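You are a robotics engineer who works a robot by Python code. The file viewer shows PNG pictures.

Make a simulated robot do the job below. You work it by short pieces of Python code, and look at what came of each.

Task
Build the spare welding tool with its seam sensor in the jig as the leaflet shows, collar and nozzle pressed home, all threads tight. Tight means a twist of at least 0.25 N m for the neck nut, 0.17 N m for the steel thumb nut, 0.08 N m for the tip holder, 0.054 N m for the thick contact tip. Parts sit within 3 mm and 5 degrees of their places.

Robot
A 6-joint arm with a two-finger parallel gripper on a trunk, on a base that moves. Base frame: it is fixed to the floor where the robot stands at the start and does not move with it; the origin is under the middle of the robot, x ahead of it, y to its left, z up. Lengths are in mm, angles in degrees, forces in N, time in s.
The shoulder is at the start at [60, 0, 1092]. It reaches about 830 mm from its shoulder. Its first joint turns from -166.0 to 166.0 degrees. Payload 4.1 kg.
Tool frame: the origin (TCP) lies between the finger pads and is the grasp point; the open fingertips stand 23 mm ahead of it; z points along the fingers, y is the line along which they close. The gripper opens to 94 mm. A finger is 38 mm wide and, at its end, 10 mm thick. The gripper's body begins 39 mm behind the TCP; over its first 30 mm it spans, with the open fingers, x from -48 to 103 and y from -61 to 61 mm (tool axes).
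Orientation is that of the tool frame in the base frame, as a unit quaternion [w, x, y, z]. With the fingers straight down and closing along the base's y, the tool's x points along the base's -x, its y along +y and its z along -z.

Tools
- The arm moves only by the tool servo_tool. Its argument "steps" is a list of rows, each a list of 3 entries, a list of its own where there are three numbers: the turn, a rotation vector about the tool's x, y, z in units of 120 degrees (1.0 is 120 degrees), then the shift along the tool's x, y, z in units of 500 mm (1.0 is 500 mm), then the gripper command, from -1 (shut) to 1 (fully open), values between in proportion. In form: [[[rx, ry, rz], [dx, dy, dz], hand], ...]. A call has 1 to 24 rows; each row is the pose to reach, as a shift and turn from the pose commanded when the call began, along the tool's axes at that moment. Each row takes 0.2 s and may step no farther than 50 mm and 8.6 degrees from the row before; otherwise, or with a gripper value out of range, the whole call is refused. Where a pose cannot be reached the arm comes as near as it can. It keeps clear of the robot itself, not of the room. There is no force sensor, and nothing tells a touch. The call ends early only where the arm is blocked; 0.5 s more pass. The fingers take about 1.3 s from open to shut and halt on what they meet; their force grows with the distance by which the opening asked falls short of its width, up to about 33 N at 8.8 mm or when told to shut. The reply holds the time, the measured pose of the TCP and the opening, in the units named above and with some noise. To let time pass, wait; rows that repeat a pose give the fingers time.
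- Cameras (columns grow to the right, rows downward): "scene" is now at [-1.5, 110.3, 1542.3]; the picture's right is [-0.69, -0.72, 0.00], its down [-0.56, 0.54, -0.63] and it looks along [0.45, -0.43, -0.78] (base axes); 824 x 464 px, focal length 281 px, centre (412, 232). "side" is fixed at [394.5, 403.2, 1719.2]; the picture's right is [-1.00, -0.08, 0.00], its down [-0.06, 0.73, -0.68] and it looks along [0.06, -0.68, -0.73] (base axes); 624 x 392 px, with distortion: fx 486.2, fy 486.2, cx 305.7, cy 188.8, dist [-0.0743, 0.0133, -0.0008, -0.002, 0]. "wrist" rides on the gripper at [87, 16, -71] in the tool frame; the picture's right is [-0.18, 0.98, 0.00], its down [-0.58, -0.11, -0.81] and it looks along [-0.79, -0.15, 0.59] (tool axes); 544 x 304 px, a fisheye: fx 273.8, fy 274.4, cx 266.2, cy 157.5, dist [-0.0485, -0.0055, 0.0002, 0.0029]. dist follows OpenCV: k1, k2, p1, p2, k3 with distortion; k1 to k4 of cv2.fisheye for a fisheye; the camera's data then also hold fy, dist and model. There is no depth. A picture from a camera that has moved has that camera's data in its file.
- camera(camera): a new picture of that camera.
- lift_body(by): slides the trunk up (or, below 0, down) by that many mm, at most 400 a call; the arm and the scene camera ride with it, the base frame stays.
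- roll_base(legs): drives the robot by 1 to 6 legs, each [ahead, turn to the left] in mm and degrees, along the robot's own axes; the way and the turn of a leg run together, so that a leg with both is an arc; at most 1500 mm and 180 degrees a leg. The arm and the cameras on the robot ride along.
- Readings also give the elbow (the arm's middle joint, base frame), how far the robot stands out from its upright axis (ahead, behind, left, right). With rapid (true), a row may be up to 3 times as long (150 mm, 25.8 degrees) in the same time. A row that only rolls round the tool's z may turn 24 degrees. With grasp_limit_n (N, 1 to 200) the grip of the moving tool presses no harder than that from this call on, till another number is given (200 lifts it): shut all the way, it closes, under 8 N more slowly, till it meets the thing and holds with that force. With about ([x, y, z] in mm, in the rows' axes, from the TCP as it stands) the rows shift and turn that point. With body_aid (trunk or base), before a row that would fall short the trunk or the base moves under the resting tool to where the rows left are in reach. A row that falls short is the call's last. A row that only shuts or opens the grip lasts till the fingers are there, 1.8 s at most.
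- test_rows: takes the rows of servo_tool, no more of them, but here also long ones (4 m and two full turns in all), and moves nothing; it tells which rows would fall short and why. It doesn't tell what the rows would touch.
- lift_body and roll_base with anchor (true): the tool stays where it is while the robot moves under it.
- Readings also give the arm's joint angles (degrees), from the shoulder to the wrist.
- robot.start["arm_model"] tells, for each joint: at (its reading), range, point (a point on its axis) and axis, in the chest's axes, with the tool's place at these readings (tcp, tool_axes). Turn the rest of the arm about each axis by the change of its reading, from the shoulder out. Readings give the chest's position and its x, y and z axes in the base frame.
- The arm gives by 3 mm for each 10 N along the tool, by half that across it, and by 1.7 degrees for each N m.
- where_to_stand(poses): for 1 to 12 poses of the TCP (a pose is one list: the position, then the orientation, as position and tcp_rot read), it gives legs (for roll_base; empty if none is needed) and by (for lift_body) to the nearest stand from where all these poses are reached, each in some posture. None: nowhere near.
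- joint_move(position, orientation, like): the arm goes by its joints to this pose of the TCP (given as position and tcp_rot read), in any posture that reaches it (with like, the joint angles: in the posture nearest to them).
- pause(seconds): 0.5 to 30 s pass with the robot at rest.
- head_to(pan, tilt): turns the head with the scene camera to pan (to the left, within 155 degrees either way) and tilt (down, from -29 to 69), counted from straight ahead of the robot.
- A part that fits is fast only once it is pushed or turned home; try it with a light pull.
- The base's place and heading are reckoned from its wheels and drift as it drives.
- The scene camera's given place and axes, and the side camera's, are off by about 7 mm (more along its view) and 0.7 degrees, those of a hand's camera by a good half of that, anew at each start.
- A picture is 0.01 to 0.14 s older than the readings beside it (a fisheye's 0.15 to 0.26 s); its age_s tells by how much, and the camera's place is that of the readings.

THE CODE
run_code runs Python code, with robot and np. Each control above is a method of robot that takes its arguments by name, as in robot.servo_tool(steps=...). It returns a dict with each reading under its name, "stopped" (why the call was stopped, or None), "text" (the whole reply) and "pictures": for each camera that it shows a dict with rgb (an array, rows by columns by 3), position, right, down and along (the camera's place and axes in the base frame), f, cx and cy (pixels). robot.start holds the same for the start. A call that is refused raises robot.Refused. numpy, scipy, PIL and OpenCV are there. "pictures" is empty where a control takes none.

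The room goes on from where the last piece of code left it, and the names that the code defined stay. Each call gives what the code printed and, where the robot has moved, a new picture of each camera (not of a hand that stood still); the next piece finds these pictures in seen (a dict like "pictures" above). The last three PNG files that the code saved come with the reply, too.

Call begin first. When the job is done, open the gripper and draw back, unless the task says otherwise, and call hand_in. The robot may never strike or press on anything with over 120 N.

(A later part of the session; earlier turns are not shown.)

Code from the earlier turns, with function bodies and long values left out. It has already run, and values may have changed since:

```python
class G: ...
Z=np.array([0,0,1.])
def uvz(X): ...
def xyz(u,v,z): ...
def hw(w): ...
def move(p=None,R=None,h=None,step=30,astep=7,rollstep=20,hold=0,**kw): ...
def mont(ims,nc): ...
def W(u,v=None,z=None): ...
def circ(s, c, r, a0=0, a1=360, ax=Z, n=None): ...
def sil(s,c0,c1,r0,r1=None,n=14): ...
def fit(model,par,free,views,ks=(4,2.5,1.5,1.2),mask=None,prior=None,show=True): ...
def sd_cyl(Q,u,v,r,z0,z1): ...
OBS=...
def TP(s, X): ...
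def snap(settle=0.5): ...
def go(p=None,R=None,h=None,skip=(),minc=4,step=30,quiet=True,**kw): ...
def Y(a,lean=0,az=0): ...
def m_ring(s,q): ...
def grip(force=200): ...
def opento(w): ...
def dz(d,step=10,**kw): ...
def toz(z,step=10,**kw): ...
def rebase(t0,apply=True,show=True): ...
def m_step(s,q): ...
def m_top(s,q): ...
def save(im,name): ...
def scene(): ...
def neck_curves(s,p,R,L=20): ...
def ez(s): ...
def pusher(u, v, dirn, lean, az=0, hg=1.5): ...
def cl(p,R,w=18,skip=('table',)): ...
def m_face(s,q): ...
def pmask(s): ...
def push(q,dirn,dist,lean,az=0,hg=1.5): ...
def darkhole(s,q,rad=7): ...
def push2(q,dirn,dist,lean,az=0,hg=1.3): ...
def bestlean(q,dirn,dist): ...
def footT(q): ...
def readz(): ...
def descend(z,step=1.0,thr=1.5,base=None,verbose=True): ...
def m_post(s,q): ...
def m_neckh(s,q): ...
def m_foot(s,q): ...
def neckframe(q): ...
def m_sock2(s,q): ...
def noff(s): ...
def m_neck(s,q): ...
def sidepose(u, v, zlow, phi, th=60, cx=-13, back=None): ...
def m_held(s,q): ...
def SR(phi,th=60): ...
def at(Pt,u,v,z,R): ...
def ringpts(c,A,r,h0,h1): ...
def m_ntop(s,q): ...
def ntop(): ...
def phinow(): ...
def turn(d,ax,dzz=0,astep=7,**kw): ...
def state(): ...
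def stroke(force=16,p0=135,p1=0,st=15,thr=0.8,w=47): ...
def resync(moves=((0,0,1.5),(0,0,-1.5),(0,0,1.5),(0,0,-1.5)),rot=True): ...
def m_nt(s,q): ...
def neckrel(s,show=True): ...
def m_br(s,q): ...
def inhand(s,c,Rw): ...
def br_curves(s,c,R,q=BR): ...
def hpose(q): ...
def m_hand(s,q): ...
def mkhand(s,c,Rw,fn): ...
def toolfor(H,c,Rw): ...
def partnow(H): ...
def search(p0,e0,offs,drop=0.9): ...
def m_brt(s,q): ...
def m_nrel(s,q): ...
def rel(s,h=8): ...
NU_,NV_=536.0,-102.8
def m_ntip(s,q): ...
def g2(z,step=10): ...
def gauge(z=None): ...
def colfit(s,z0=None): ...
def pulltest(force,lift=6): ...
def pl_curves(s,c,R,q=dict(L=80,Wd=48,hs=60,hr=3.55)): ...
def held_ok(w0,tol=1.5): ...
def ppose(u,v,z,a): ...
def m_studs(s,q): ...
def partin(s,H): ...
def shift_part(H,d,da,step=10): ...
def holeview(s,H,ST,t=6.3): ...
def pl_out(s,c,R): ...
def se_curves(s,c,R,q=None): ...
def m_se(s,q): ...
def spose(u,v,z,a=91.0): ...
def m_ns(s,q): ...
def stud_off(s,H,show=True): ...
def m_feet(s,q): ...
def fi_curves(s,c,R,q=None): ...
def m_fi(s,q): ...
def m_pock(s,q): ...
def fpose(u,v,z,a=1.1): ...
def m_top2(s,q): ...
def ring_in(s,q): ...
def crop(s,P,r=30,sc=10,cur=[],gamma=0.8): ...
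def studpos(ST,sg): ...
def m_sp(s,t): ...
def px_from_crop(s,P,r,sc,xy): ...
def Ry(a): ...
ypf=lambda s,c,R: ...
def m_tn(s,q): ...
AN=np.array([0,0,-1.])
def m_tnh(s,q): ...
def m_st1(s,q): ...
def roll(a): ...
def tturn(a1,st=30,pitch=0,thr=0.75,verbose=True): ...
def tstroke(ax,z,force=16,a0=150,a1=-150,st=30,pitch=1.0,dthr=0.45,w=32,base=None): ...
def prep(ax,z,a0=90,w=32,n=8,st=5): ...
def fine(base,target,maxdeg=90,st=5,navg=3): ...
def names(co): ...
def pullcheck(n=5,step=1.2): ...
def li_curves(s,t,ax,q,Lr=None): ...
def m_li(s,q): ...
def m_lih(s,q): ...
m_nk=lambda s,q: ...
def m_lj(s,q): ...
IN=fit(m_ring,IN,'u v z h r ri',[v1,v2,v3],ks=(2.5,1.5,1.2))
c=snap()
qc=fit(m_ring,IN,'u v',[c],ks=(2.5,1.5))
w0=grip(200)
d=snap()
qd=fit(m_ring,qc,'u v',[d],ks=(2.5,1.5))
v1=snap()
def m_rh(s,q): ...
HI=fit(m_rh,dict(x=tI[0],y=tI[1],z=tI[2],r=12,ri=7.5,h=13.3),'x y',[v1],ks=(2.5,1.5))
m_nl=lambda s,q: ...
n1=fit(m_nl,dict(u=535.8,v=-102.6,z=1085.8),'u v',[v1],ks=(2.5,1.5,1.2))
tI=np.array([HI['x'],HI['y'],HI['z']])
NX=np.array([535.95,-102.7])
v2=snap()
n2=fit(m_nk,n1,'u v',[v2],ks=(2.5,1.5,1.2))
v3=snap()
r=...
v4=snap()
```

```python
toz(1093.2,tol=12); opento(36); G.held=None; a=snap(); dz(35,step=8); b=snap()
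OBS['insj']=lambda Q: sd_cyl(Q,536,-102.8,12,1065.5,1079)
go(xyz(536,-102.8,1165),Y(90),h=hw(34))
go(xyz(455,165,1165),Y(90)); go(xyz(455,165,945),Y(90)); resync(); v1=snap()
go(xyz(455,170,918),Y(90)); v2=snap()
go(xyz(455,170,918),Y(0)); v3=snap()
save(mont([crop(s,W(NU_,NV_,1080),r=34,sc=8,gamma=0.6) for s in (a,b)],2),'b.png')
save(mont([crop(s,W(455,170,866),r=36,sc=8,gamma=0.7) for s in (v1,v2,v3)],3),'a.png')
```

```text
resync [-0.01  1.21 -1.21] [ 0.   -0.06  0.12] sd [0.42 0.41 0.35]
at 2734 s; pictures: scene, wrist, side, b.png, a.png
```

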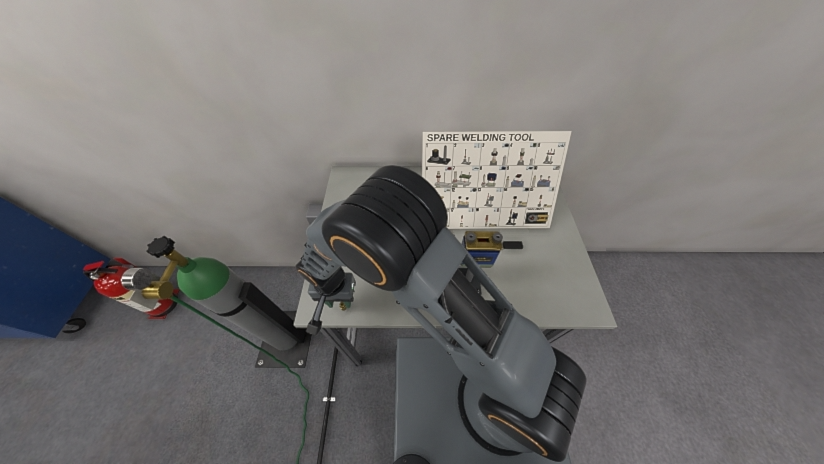

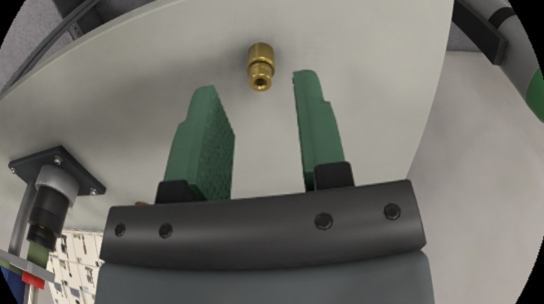

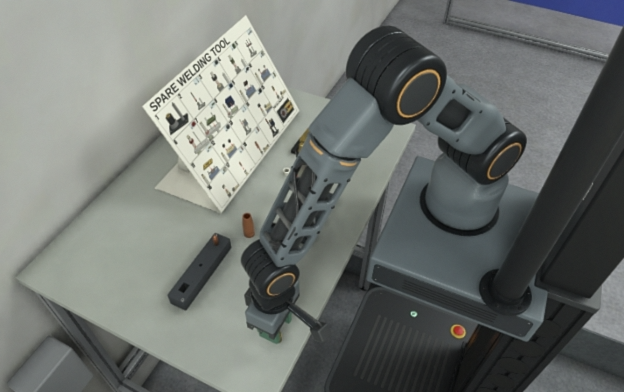

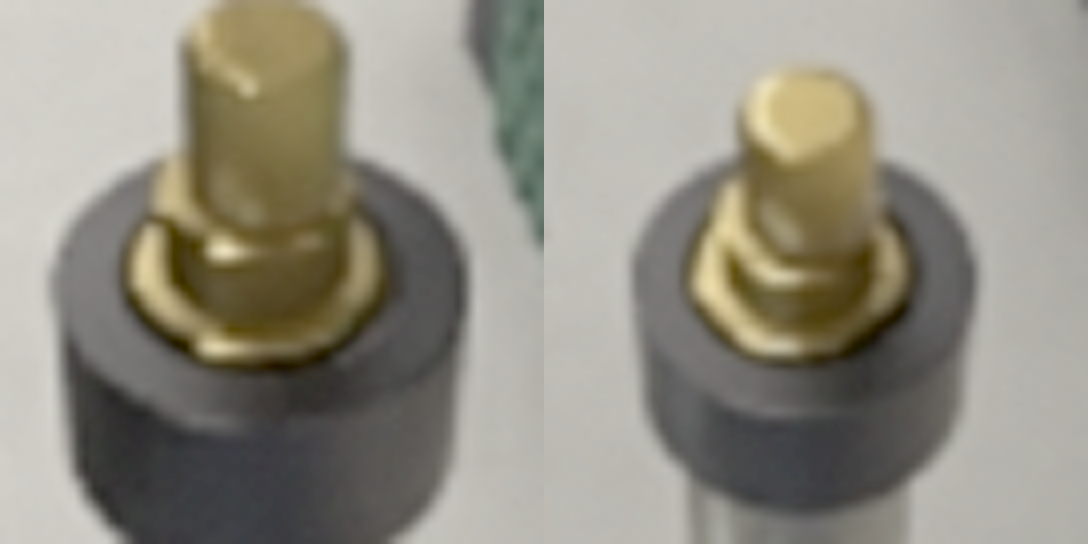

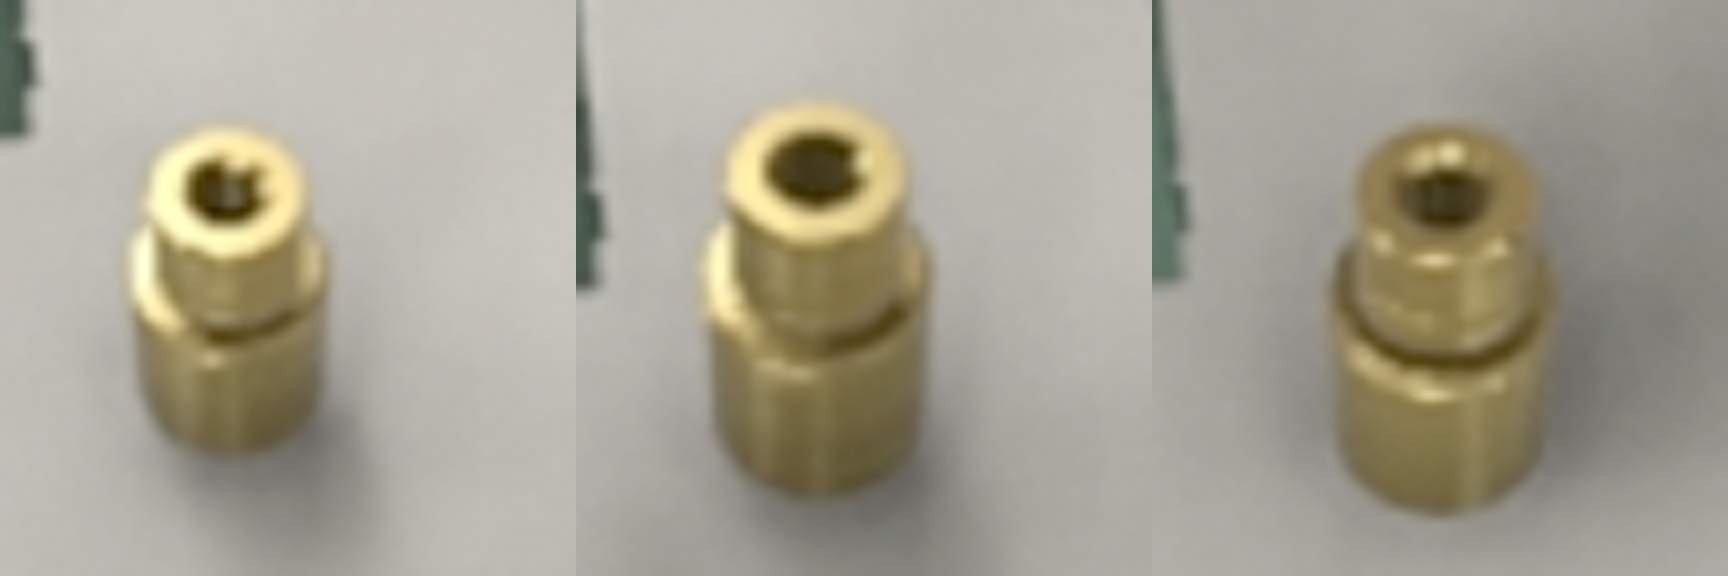

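```python
def ho_curves(s,t,q):
    return [circ(s,t,q['r2']-0.3,100,260,n=14),circ(s,t-Z*(q['h2']+q['h1']),q['r1']-0.2,-70,70,n=14)]+sil(s,t-Z*6,t-Z*1.5,q['r2'],n=6)+sil(s,t-Z*(q['h2']+q['h1']-2),t-Z*(q['h2']+2),q['r1'],n=12)
def m_ho(s,q): return ho_curves(s,W(q['u'],q['v'],q['z']),q)
HO=fit(m_ho,dict(u=455.5,v=170.5,z=881,r1=8,r2=6,h1=20,h2=11),'u v z',[v1,v2,v3],ks=(6,4,2.5))
HO=fit(m_ho,HO,'u v z r1 r2 h1',[v1,v2,v3],ks=(2.5,1.5,1.2))
save(mont([crop(s,W(455,170,866),r=36,sc=8,gamma=0.7,cur=m_ho(s,HO)+[circ(s,W(HO['u'],HO['v'],HO['z']),3,n=20),circ(s,W(HO['u'],HO['v'],HO['z']-11),8,-80,80)]) for s in (v1,v2,v3)],3),'a.png')
```

```text
u=452.14(0.04) v=169.86(0.05) z=879.70(0.11) | n 170/192 med 0.62 px
u=452.17(0.04) v=169.78(0.04) z=879.75(0.11) r1=7.82(0.04) r2=5.74(0.05) h1=19.46(0.17) | n 158/192 med 0.20 px
at 2734 s; pictures: a.png
```

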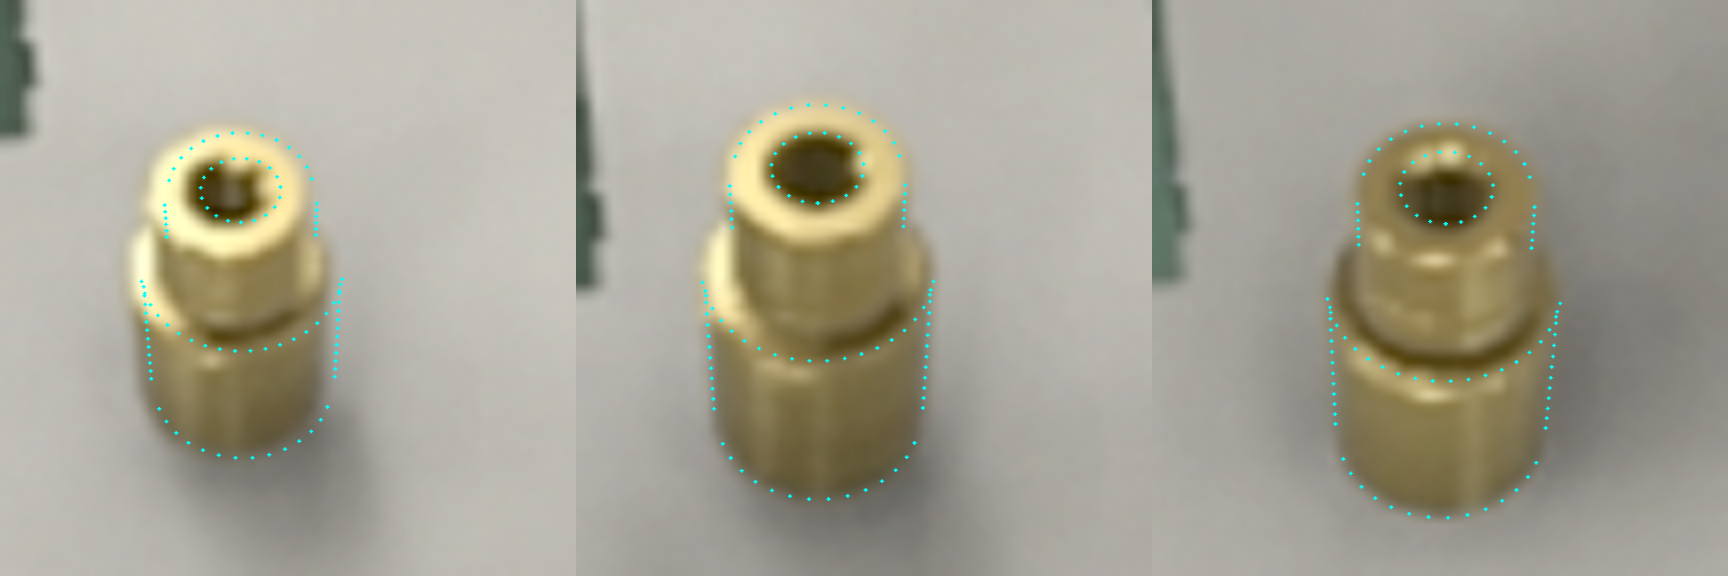

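```python
HO.update(r1=7.9,r2=5.85,z=879.9,h1=19.3)
go(xyz(452.0,169.6,912),Y(0),h=hw(28),skip=('holder',)); resync(); go(xyz(452.0,169.6,881),Y(0),skip=('holder',),step=8)
c=snap(); qc=fit(m_ho,HO,'u v',[c],ks=(2.5,1.5)); print(ring_in(c,qc)[0])
w=grip(6); opento(28); go(R=Y(90),skip=('holder',))
c=snap(); qc=fit(m_ho,qc,'u v',[c],ks=(2.5,1.5)); print(ring_in(c,qc)[0])
w0=grip(200); d=snap(); qd=fit(m_ho,qc,'u v',[d],ks=(2.5,1.5)); tH=ring_in(d,qd)[0]; print(tH)
OBS.pop('holder',None)
dz(8,step=3); G.held=np.vstack([ringpts(tH,AN,8,-10,-30)]); held_ok(w0); e_=snap()
m_hh=lambda s,q: ho_curves(s,TP(s,[q['x'],q['y'],q['z']]),HO)
HH=fit(m_hh,dict(x=tH[0],y=tH[1],z=tH[2]),'x y',[e_],ks=(2.5,1.5))
save(mont([crop(s,TP(s,[0,0,15]),r=45,sc=6.5,gamma=0.7,cur=cu) for s,cu in ((c,m_ho(c,qc)),(d,m_ho(d,qd)),(e_,m_hh(e_,HH)))],3),'a.png')
```

```text
resync [ 0.31 -0.84  1.02] [-0.2  -0.07 -0.19] sd [0.46 0.45 0.02]
u=452.22(0.07) v=169.27(0.06) | n 63/64 med 0.33 px
[ 0.08 -0.52  1.49]
grip width 15.6 err [0.59 0.87 0.25]
u=451.86(0.04) v=169.71(0.10) | n 60/64 med 0.23 px
[0.07 0.41 1.14]
grip width 14.9 err [0.58 0.33 0.15]
u=452.12(0.23) v=170.53(0.12) | n 14/64 med 0.28 px
[-1.25  0.12  1.32]
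x=-1.29(0.14) y=0.77(0.11) | n 15/64 med 0.16 px
at 2749 s; pictures: scene, wrist, side, a.png
```

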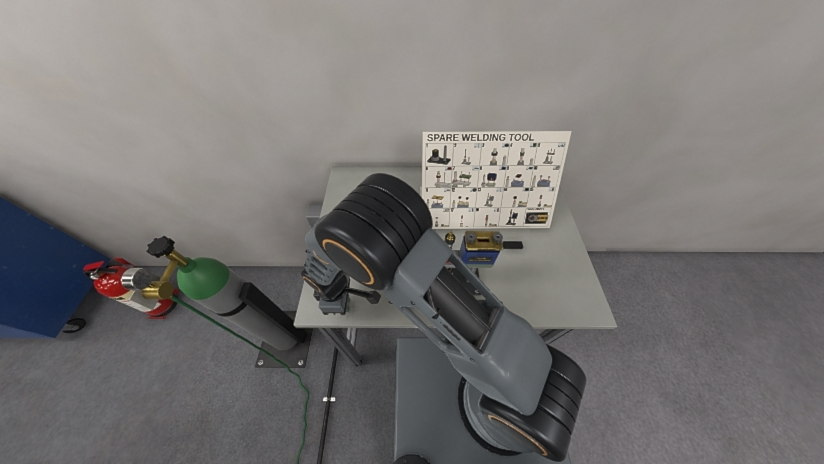

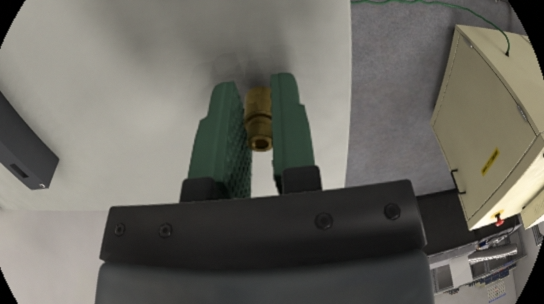

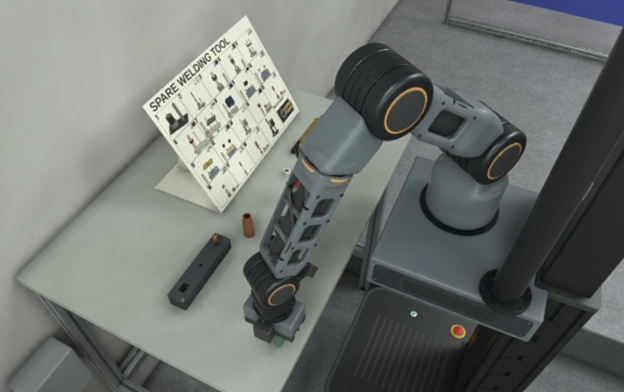

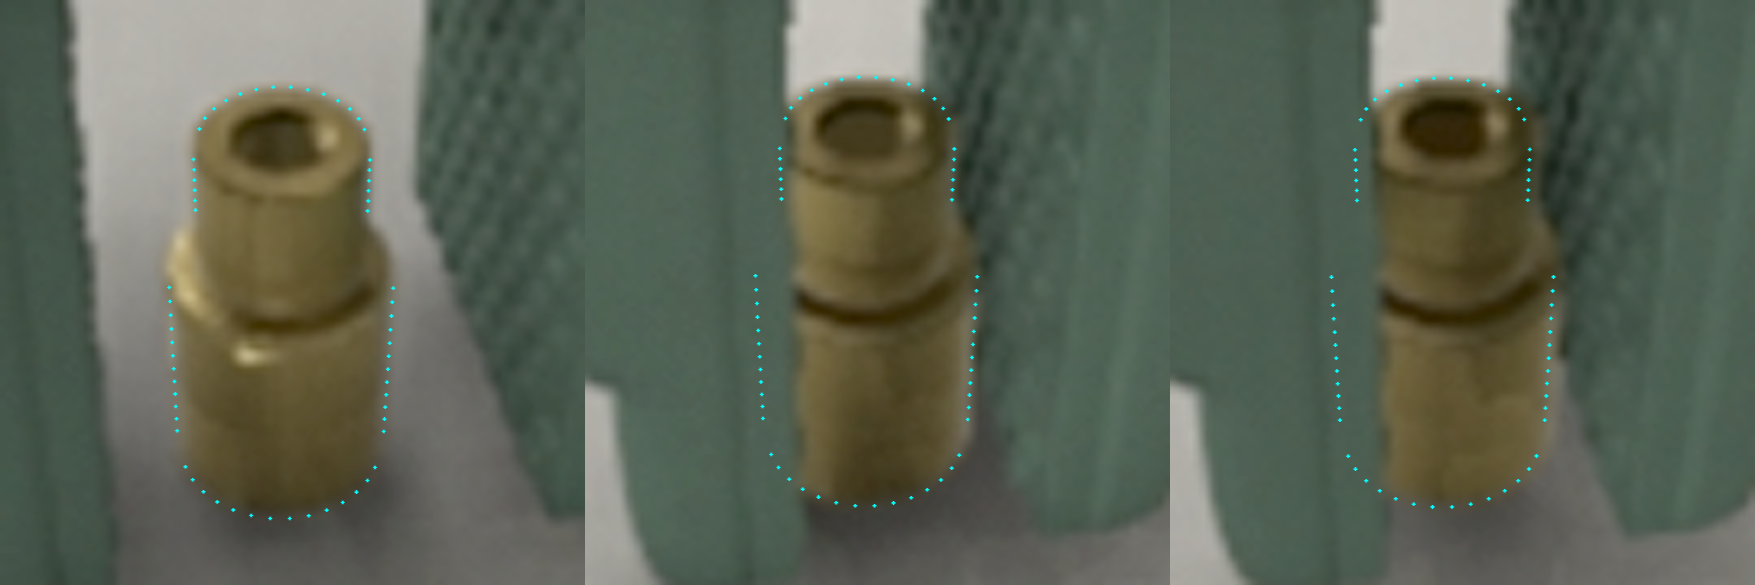

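```python
toz(881.0,step=2); print(state()[0]); opento(28); c=snap(); qc=fit(m_ho,qc,'u v',[c],ks=(2.5,1.5)); t_=ring_in(c,qc)[0]; print(t_)
p_=G.p+G.R@np.array([t_[0]+0.1,t_[1]-0.4,0]); move(p_+Z*2,quiet=True); move(p_,quiet=True)
c=snap(); qc=fit(m_ho,qc,'u v',[c],ks=(2.5,1.5)); print(ring_in(c,qc)[0])
w0=grip(200); d=snap(); qd=fit(m_ho,qc,'u v',[d],ks=(2.5,1.5)); tH=ring_in(d,qd)[0]; print(tH)
dz(8,step=3); held_ok(w0); e_=snap()
HH=fit(m_hh,dict(x=tH[0],y=0.35,z=tH[2]),'x',[e_],ks=(2.5,1.5))
save(mont([crop(s,TP(s,[0,0,15]),r=45,sc=6.5,gamma=0.7,cur=cu) for s,cu in ((c,m_ho(c,qc)),(d,m_ho(d,qd)),(e_,m_hh(e_,HH)))],3),'a.png')
```

```text
[ 0.98 -0.05 -0.53]
u=451.99(0.04) v=170.18(0.08) | n 62/64 med 0.34 px
[-0.73  0.05  0.51]
u=452.27(0.05) v=169.88(0.15) | n 60/64 med 0.39 px
[0.27 0.46 0.17]
grip width 15.0 err [ 1.38  0.65 -1.95]
u=452.17(0.20) v=169.70(0.12) | n 14/64 med 0.39 px
[0.54 0.53 0.04]
x=0.09(0.17) | n 15/64 med 0.67 px
at 2756 s; pictures: scene, wrist, side, a.png
```

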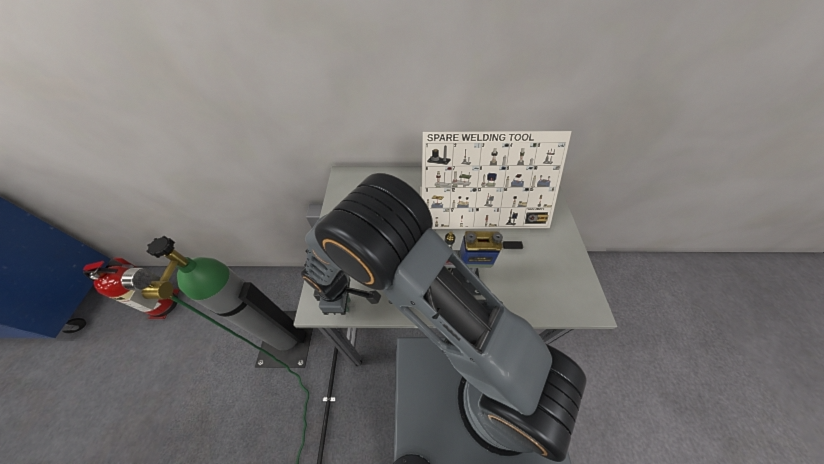

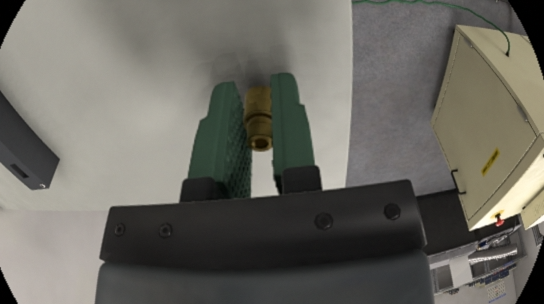

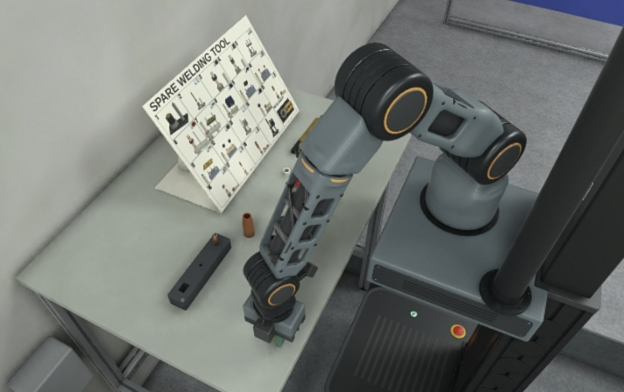

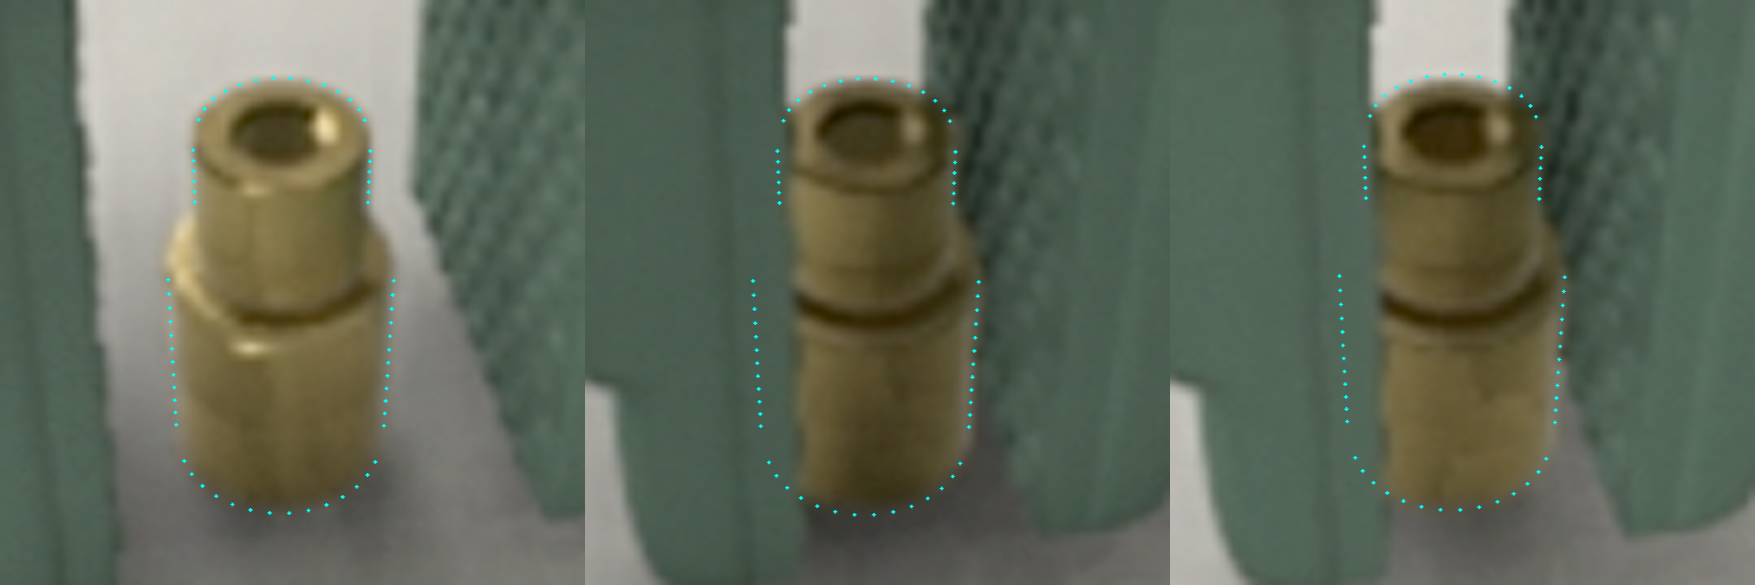

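```python
HH=fit(m_hh,dict(x=0,y=0.4,z=0.5),'x',[e_,d],ks=(1.5,1.2)); tH=np.array([HH['x'],0.4,0.5])
G.held=ringpts(tH,AN,8,-10,-30)
go(xyz(452,170,1170),Y(90),step=25); held_ok(w0)
go(at(tH,*NX,1160,Y(90)),Y(90),step=20)
go(at(tH,*NX,1095+30+16,Y(90)),Y(90),step=10); resync(); held_ok(w0); v1=snap()
def m_ni(s,q):
    c=W(q['u'],q['v'],1078.9+q['dz']); return [circ(s,c,11.9,-100,100),circ(s,c-Z*13.2,11.9,-70,70)]+sil(s,c-Z*11,c-Z*2,11.9,n=8)+sil(s,c-Z*50,c-Z*24,8.95,n=12)
n1=fit(m_ni,dict(u=NX[0],v=NX[1],dz=0),'u v',[v1],ks=(2.5,1.5,1.2))
l1=fit(m_lj,dict(u=NX[0],v=NX[1],z=1095.3),'u v',[v1],ks=(2.5,1.5,1.2))
roll(0); v2=snap()
n2=fit(m_ni,n1,'u v',[v2],ks=(2.5,1.5,1.2)); l2=fit(m_lj,l1,'u v',[v2],ks=(2.5,1.5,1.2))
for s,n_,l_ in ((v1,n1,l1),(v2,n2,l2)): print(ring_in(s,dict(n_,z=1079))[0],ring_in(s,l_)[0])
save(mont([crop(s,W(NU_,NV_,1098),r=50,sc=7,gamma=0.6,cur=m_hh(s,HH)+m_ni(s,n_)+m_lj(s,l_)) for s,n_,l_ in ((v1,n1,l1),(v2,n2,l2))],2),'a.png')
```

```text
x=-0.07(0.09) | n 29/128 med 0.39 px
resync [ 0.93 -0.65 -1.48] [0.16 0.22 0.16] sd [0.57 0.67 0.55]
u=535.83(0.06) v=-102.66(0.07) | n 76/82 med 0.29 px
u=536.05(0.09) v=-103.28(0.18) | n 15/28 med 0.24 px
u=536.32(0.10) v=-103.31(0.05) | n 77/82 med 0.31 px
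u=536.02(0.11) v=-102.78(0.09) | n 15/28 med 0.14 px
[-0.82  1.39 60.85] [-0.24  1.22 44.55]
[ 1.21  0.39 61.03] [ 1.48  0.91 44.73]
at 2770 s; pictures: scene, wrist, side, a.png
```

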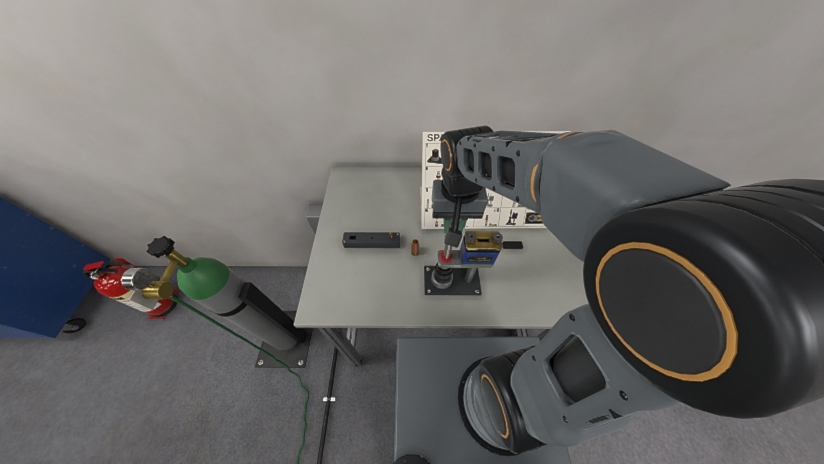

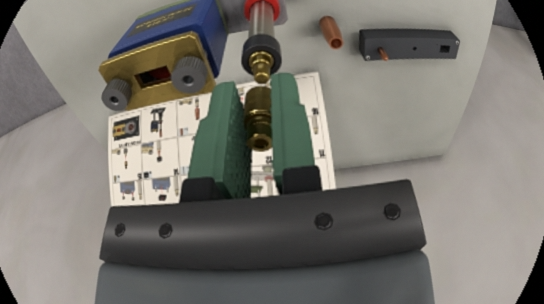

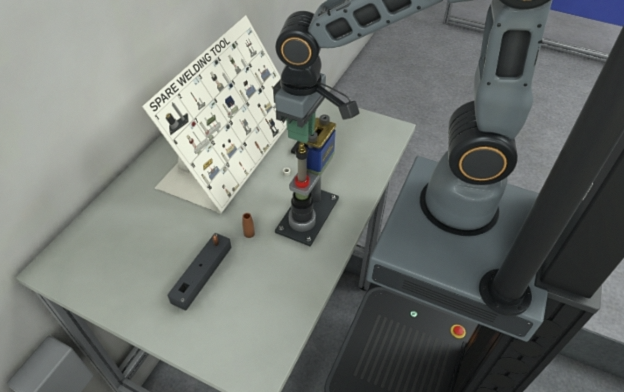

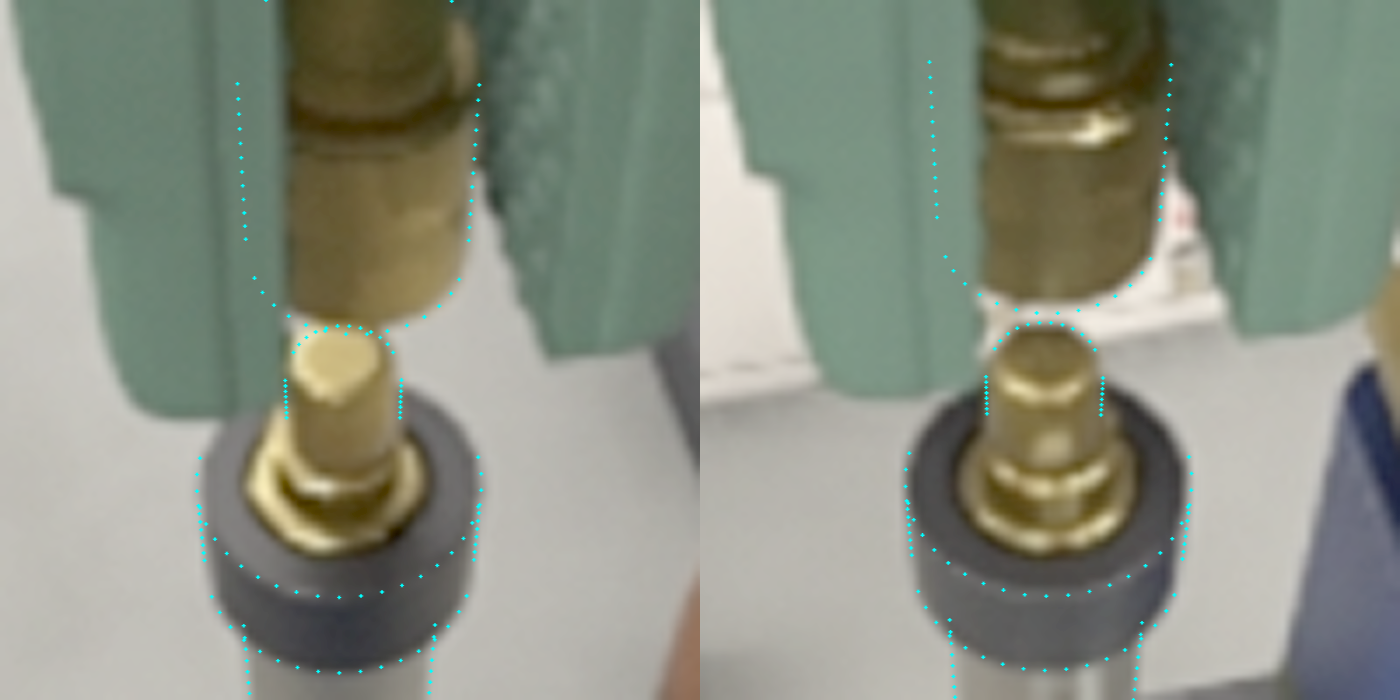

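```python
move(G.p+xyz(-1.1,0.35,-6),quiet=True); roll(150); v3=snap(); n3=fit(m_ni,n1,'u v',[v3],ks=(2.5,1.5,1.2)); print(ring_in(v3,dict(n3,z=1079))[0],uvz(G.p))
toz(1128,step=4)
r=descend(1108,step=1.2,thr=1.7); v4=snap(); print(r,uvz(TP(v4,tH)),G.last['width'])
n4=fit(m_ni,n1,'u v',[v4],ks=(2.5,1.5,1.2)); print(ring_in(v4,dict(n4,z=1079))[0])
save(mont([crop(s,TP(s,[0,0,25]),r=50,sc=7,gamma=0.6,cur=m_hh(s,HH)+m_ni(s,n_)) for s,n_ in ((v3,n3),(v4,n4))],2),'a.png')
```

```text
u=535.82(0.08) v=-103.54(0.07) | n 75/82 med 0.26 px
[ 0.34  0.22 55.28] [ 536.18 -103.07 1134.02]
contact [(1117.2, -0.9), (1116.0, -0.4), (1114.8, 0.4), (1113.6, 0.5), (1112.4, 1.7)] lat [-0.24 -0.03] -> z 1114.6
1114.6168106425343 [ 535.76 -103.4  1113.38] 15.0
u=536.45(0.07) v=-103.39(0.08) | n 50/82 med 0.30 px
[ 0.55  0.07 34.88]
at 2788 s; pictures: scene, wrist, side, a.png
```

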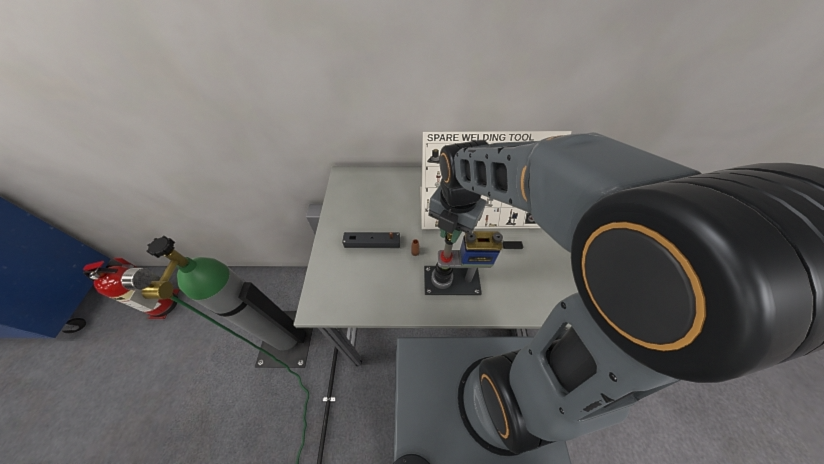

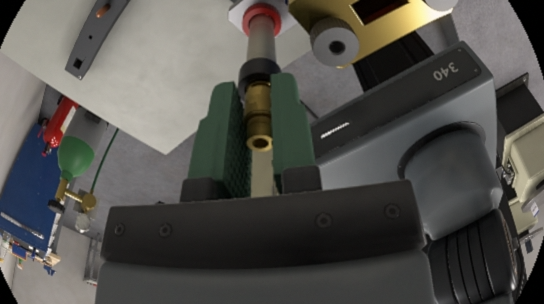

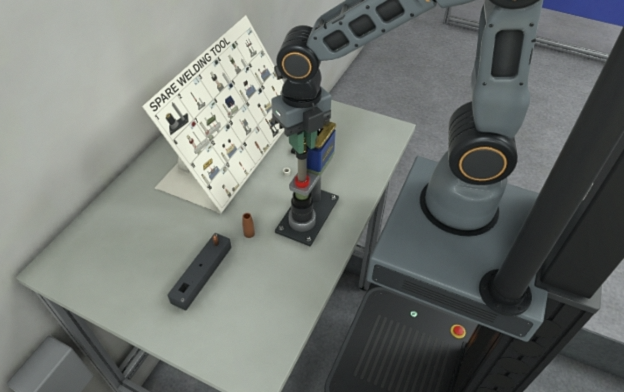

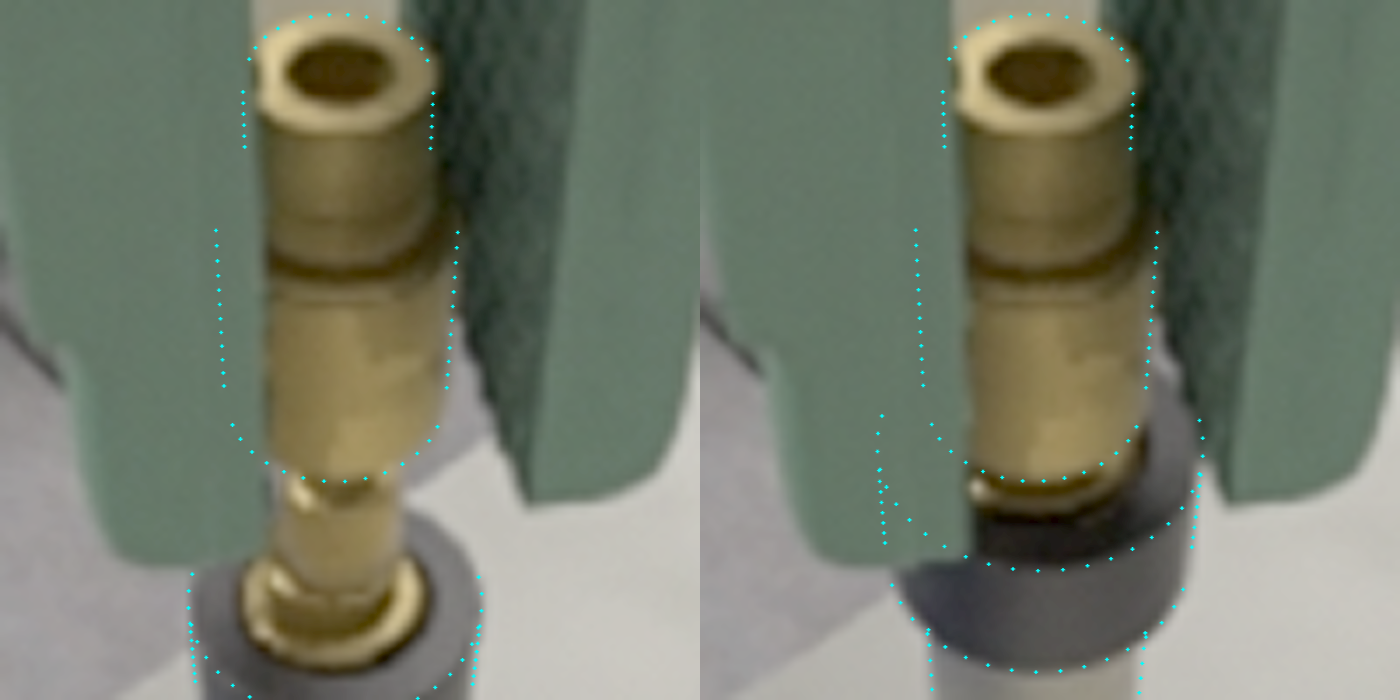

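```python
LG=tturn(-150,pitch=1.0,st=50)
o=pullcheck()
toz(o[1][1]-0.2,tol=12); print(state(),G.last['width']); a=snap()
save(crop(a,TP(a,[0,0,25]),r=50,sc=7,gamma=0.6,cur=m_hh(a,HH)),'a.png')
```

```text
phi [150.0, 100.0, 50.0, 0.0, -50.0, -100.0, -150.0]
z   [1114.6, 1114.0, 1114.3, 1113.6, 1114.2, 1114.1, 1114.4]
ez  [2.2, 1.7, 2.2, 1.6, 2.3, 2.4, 2.8]
tw  [-0.27, -0.1, 0.17, 0.01, -0.21, -0.15, 0.01]
eu  [-0.2, -0.5, -0.4, -0.6, -0.9, -0.4, -0.6]
ev  [-0.0, 0.2, 0.0, 0.0, 0.5, 0.2, 0.2]
w   [15.0, 15.0, 15.0, 15.0, 15.0, 15.0, 15.0]
[(1112.8, 1114.3, 1.5), (1114.0, 1114.4, 0.4), (1115.2, 1114.3, -0.8), (1116.4, 1114.3, -2.0), (1117.6, 1114.4, -3.2)]
(array([-0.62,  0.04,  0.15]), array([-0.05,  0.1 ,  0.  ])) 15.0
at 2808 s; pictures: scene, wrist, side, a.png
```

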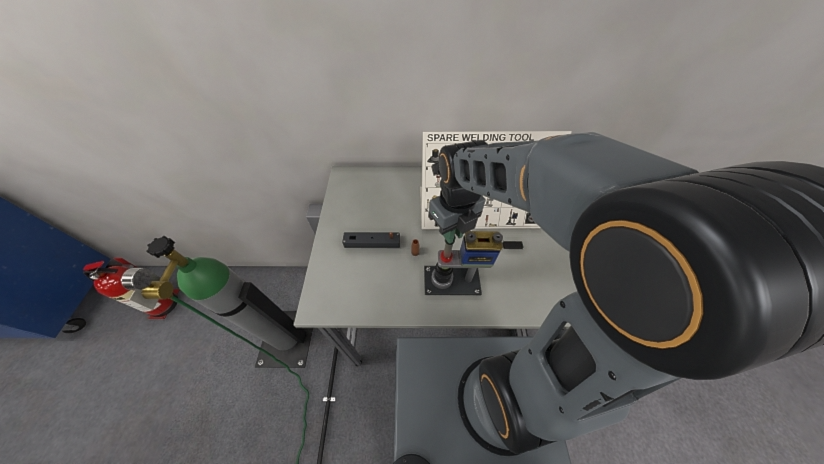

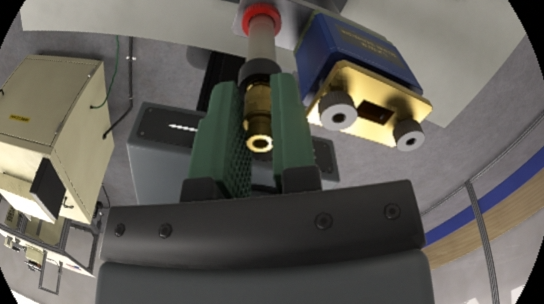

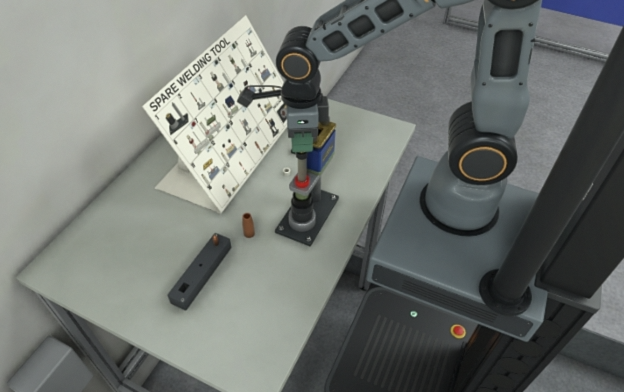

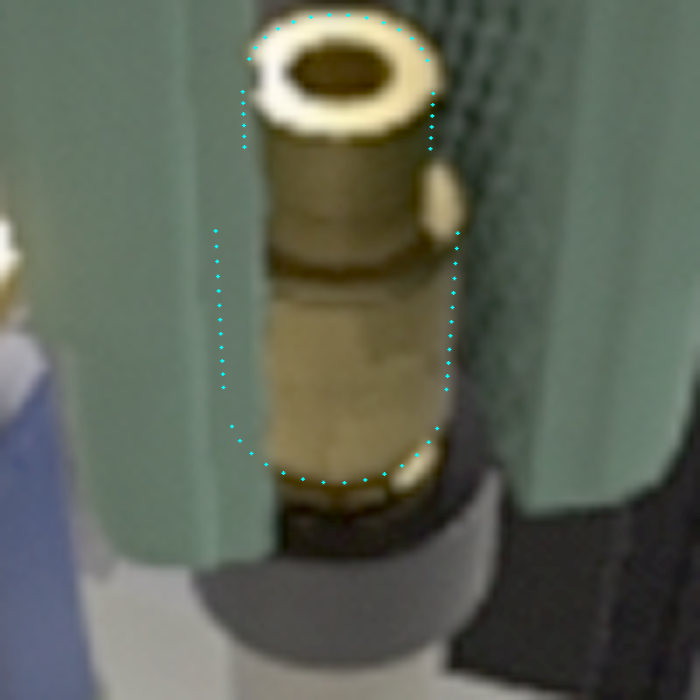

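```python
AXN=np.array([535.8,-102.9]); zc=1113.6; G.held=None
print(min(cl(xyz(*AXN,1110),Y(a_),24,skip=('table','neck','linj','insj'))[0] for a_ in range(-150,151,15)))
for k in range(6):
    LG=tstroke(AXN,zc,st=37.5,dthr=0.45,w=24)
    zc=max(1110.5,zc-0.8)
    if phinow()>-149 or np.ptp(LG[:,6])>0.15: break
print(k); a=snap(); save(crop(a,TP(a,[0,0,25]),r=50,sc=7,gamma=0.6),'a.png')
```

```text
(6.5, 'tnj1', 'hand')
resync [-0.69 -0.94  0.17] [-0.08 -0.14 -0.06]
phi [150.0, 112.0, 75.0, 37.0, -0.0, -38.0, -75.0, -113.0, -150.0]
z   [1112.3, 1112.6, 1112.5, 1112.6, 1112.3, 1112.4, 1112.5, 1111.8, 1111.7]
ez  [-1.3, -0.9, -0.9, -0.7, -0.9, -0.6, -0.5, -1.1, -1.1]
tw  [-0.04, 0.03, 0.07, 0.23, 0.0, 0.34, -0.08, 0.19, -0.16]
eu  [0.5, 0.3, 0.3, 0.4, -0.0, 0.1, 0.4, 0.9, 0.6]
ev  [-0.1, 0.2, -0.2, 0.3, 0.4, 0.3, -0.1, -0.3, -0.2]
w   [15.0, 15.0, 15.0, 15.0, 15.1, 15.1, 15.1, 15.1, 15.1]
resync [0.26 0.56 0.14] [0.21 0.11 0.03]
phi [150.0, 113.0, 75.0, 38.0, 0.0, -37.0, -75.0, -112.0, -150.0]
z   [1112.5, 1113.0, 1112.4, 1112.4, 1112.2, 1112.2, 1112.0, 1112.3, 1112.4]
ez  [-0.3, 0.3, -0.2, -0.1, -0.2, -0.1, -0.1, 0.3, 0.5]
tw  [-0.05, 0.04, 0.11, 0.09, -0.05, 0.08, -0.1, 0.0, -0.12]
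eu  [-0.2, -0.0, -0.4, -0.6, 0.3, 0.3, 0.9, 0.0, 0.4]
ev  [-0.3, 0.0, -0.2, 0.1, -0.5, -0.3, 0.1, -0.0, -0.2]
w   [15.4, 15.4, 15.4, 15.4, 15.4, 15.4, 15.4, 15.4, 15.4]
resync [-0.01 -0.33 -0.08] [-0.15 -0.27  0.04]
phi [150.0, 113.0, 75.0, 38.0, 0.0, -37.0, -75.0, -112.0, -150.0]
z   [1111.8, 1111.3, 1110.9, 1111.0, 1111.2, 1112.0, 1111.7, 1111.6, 1111.1]
ez  [-0.2, -0.6, -0.9, -0.7, -0.4, 0.5, 0.4, 0.3, -0.1]
tw  [-0.09, -0.22, -0.06, -0.29, -0.31, -0.43, -0.0, -0.2, -0.23]
eu  [0.5, 1.0, 0.7, 0.9, 0.5, 1.2, 0.9, 0.8, 1.2]
ev  [0.9, 0.1, 0.2, 0.8, 0.6, 1.2, 0.6, 0.7, 1.1]
w   [15.0, 15.0, 15.0, 15.0, 15.0, 15.0, 15.0, 15.0, 15.0]
resync [-0.17  0.42  0.87] [-0.07  0.24 -0.04]
phi [150.0, 112.0, 75.0, 37.0, -0.0, -38.0, -75.0, -113.0, -150.0]
z   [1110.4, 1110.2, 1110.8, 1109.6, 1109.7, 1109.7, 1109.9, 1109.9, 1109.9]
ez  [-0.8, -0.9, -0.2, -1.3, -1.1, -1.0, -0.6, -0.5, -0.5]
tw  [0.0, 0.21, -0.12, 0.06, -0.2, -0.16, -0.02, 0.0, 0.13]
eu  [1.7, 1.1, 0.9, 0.5, 0.4, 0.4, 0.2, 0.4, -0.0]
ev  [-0.9, -0.7, -0.8, -0.6, -0.3, -0.1, 0.1, 0.3, -0.1]
w   [15.2, 15.2, 15.2, 15.2, 15.2, 15.2, 15.2, 15.2, 15.1]
resync [ 0.59  0.57 -0.26] [-0.11  0.05 -0.05]
phi [150.0, 112.0, 75.0, 37.0, -0.0, -38.0, -75.0, -113.0, -150.0]
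z   [1110.1, 1110.4, 1110.4, 1109.9, 1110.2, 1110.3, 1109.2, 1109.9, 1109.1]
ez  [-0.4, -0.0, 0.1, -0.3, 0.1, 0.3, -0.7, 0.2, -0.5]
tw  [0.06, 0.21, -0.05, 0.14, 0.27, -0.03, -0.11, 0.0, 0.1]
eu  [-0.3, 0.3, 1.0, -0.5, 0.1, 0.6, 1.0, 0.4, 0.4]
ev  [-0.1, -0.0, -0.5, 0.2, 0.1, -0.2, -1.0, -0.3, -0.6]
w   [15.1, 15.4, 15.2, 15.2, 15.3, 15.3, 15.3, 15.1, 15.1]
4
at 2943 s; pictures: scene, wrist, side, a.png
```

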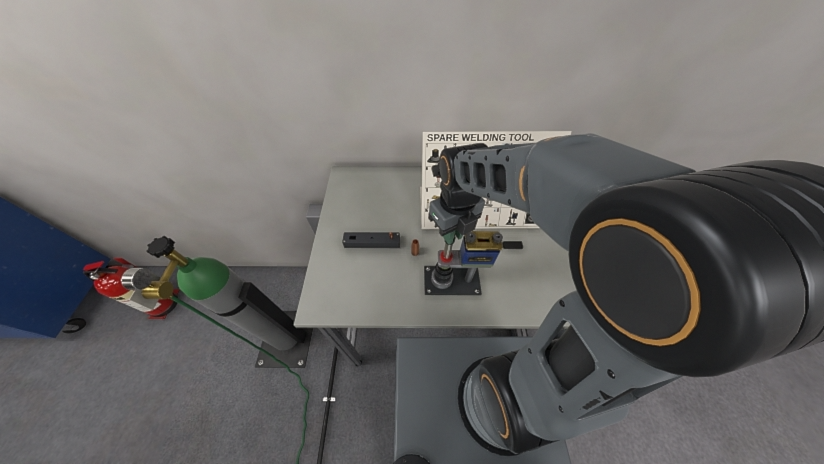

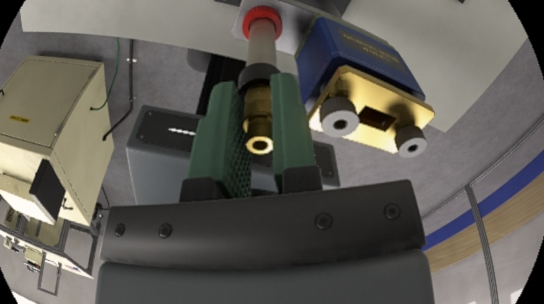

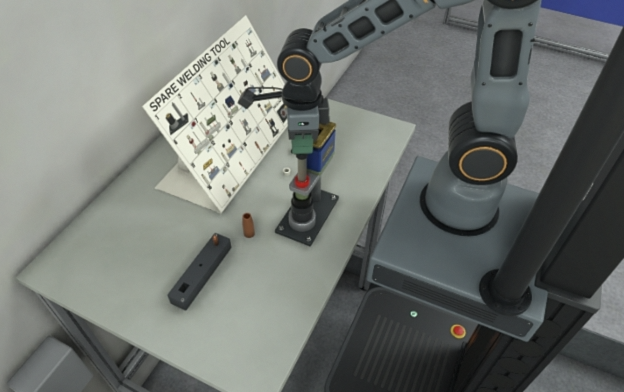

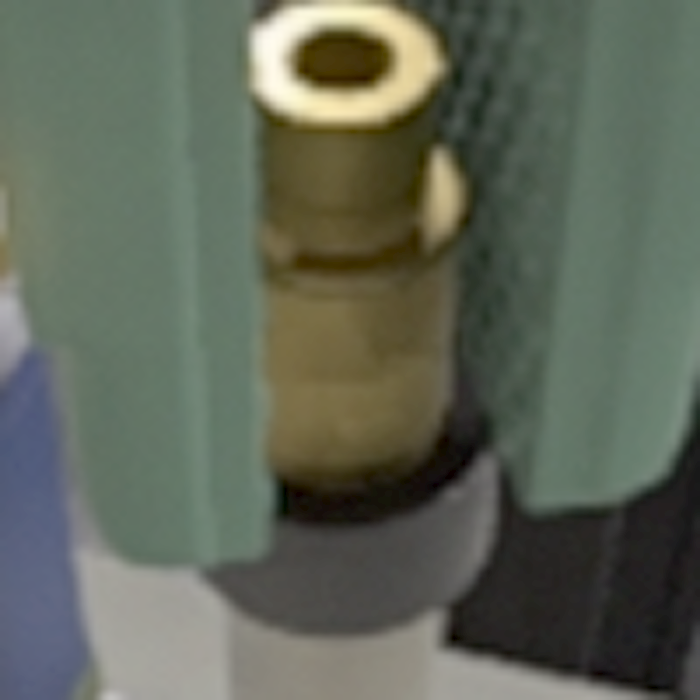

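```python
B0=prep(AXN,1110.0,a0=90,w=24,n=12,st=4)
move(h=-1,quiet=True,grasp_limit_n=200); G.last=robot.pause(seconds=0.7); print(G.last['width'],state(),phinow())
LG=fine(B0,0.35,maxdeg=150,st=3,navg=4)
def phase(LG,d0=40):
    ph=np.round(LG[:,0])%30
    for p_ in np.unique(ph): m_=(ph==p_)&(LG[:,0]>d0); print(p_,LG[m_,1].mean().round(2),LG[m_,2].mean().round(2),end=' | ')
    print('mean',LG[LG[:,0]>d0,1].mean().round(3))
phase(LG,60)
```

```text
baseline -0.01 sd 0.10 [-0.03 -0.15 -0.07 -0.05  0.21  0.15 -0.09  0.1   0.01 -0.08  0.02 -0.09]
14.7 (array([ 0.36, -0.31, -0.13]), array([ 0.08, -0.2 , -0.07])) 90.0
deg [3.0, 6.0, 9.0, 12.0, 15.0, 18.0, 21.0, 24.0, 27.0, 30.0, 33.0, 36.0, 39.0, 42.0, 45.0, 48.0, 51.0, 54.0, 57.0, 60.0, 63.0, 66.0, 69.0, 72.0, 75.0, 78.0, 81.0, 84.0, 87.0, 90.0, 93.0, 96.0, 99.0, 102.0, 105.0, 108.0, 111.0, 114.0, 117.0, 120.0, 123.0, 126.0, 129.0, 132.0, 135.0, 138.0, 141.0, 144.0, 147.0, 150.0]
Nm  [0.19, 0.25, 0.23, 0.22, 0.25, 0.33, 0.17, 0.27, 0.02, 0.15, 0.29, 0.28, 0.27, 0.25, 0.33, 0.17, 0.09, 0.07, 0.22, 0.21, 0.37, 0.21, 0.24, 0.15, 0.31, 0.29, 0.19, 0.25, 0.18, 0.2, 0.1, 0.33, 0.33, 0.27, 0.25, 0.19, 0.03, 0.05, 0.27, 0.13, 0.32, 0.22, 0.21, 0.16, 0.31, 0.14, 0.19, 0.19, 0.3, 0.06]
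w   [14.7, 14.7, 14.7, 14.7, 14.8, 15.0, 15.0, 14.8, 14.8, 14.8, 14.8, 14.8, 14.8, 14.9, 14.9, 14.9, 14.9, 14.8, 14.8, 14.8, 14.8, 14.8, 14.8, 14.9, 14.9, 14.9, 14.9, 14.8, 14.8, 14.7, 14.8, 14.8, 14.8, 14.8, 14.9, 14.9, 14.9, 14.8, 14.8, 14.8, 14.8, 14.8, 14.8, 14.9, 14.9, 14.9, 14.9, 14.8, 14.7, 14.8]
eu  [-0.2, -0.2, 0.1, 0.3, -0.3, -0.3, -0.4, -0.1, -0.3, -0.7, -0.7, -1.1, -1.1, -0.6, -0.2, -1.0, -0.7, -0.8, -0.5, -0.5, 0.2, 0.5, 0.0, 1.1, 0.5, 1.0, 0.4, 0.7, 0.5, 0.5, 0.9, -0.3, 0.5, 1.3, 0.4, 0.9, 1.8, 1.9, 1.9, 1.4, 0.5, 1.0, 1.4, 0.9, 1.2, 0.5, 1.6, 0.8, 0.3, 0.8]
ev  [-0.3, -0.3, -0.7, -1.2, -1.1, -1.3, -1.0, -0.6, -0.6, 0.6, -0.5, -0.8, 0.0, -0.2, 0.1, 0.2, -0.4, 0.7, 0.5, 0.4, 0.3, 0.3, -0.1, -0.1, -0.1, -0.8, -0.1, -0.2, -0.3, -0.4, 0.3, -0.4, -0.4, -0.4, -0.7, -0.9, -1.1, -1.7, -0.7, -0.9, -1.4, -0.9, -1.2, -0.7, -1.0, -1.1, -1.6, -1.6, -1.0, -1.0]
ez  [0.1, -0.2, 0.1, -0.3, -0.9, -0.1, 0.0, -0.8, 0.3, 0.1, -0.1, -0.3, 0.2, -0.1, 0.1, -0.0, -0.0, -0.2, -0.1, 0.4, -0.1, -0.7, -0.8, -0.5, -0.7, -0.5, -0.5, -0.3, -0.1, -1.3, -0.4, -0.6, -0.3, -0.6, -1.1, -0.3, -0.7, -0.2, -0.6, -0.4, -0.2, -0.2, -0.9, -0.2, -0.4, -0.5, -0.4, -0.8, -0.5, -0.5]
0.0 0.15 14.77 | 3.0 0.26 14.8 | 6.0 0.25 14.8 | 9.0 0.26 14.8 | 12.0 0.19 14.87 | 15.0 0.29 14.9 | 18.0 0.21 14.9 | 21.0 0.13 14.9 | 24.0 0.16 14.8 | 27.0 0.25 14.77 | mean 0.214
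at 3018 s; pictures: scene, wrist, side
```

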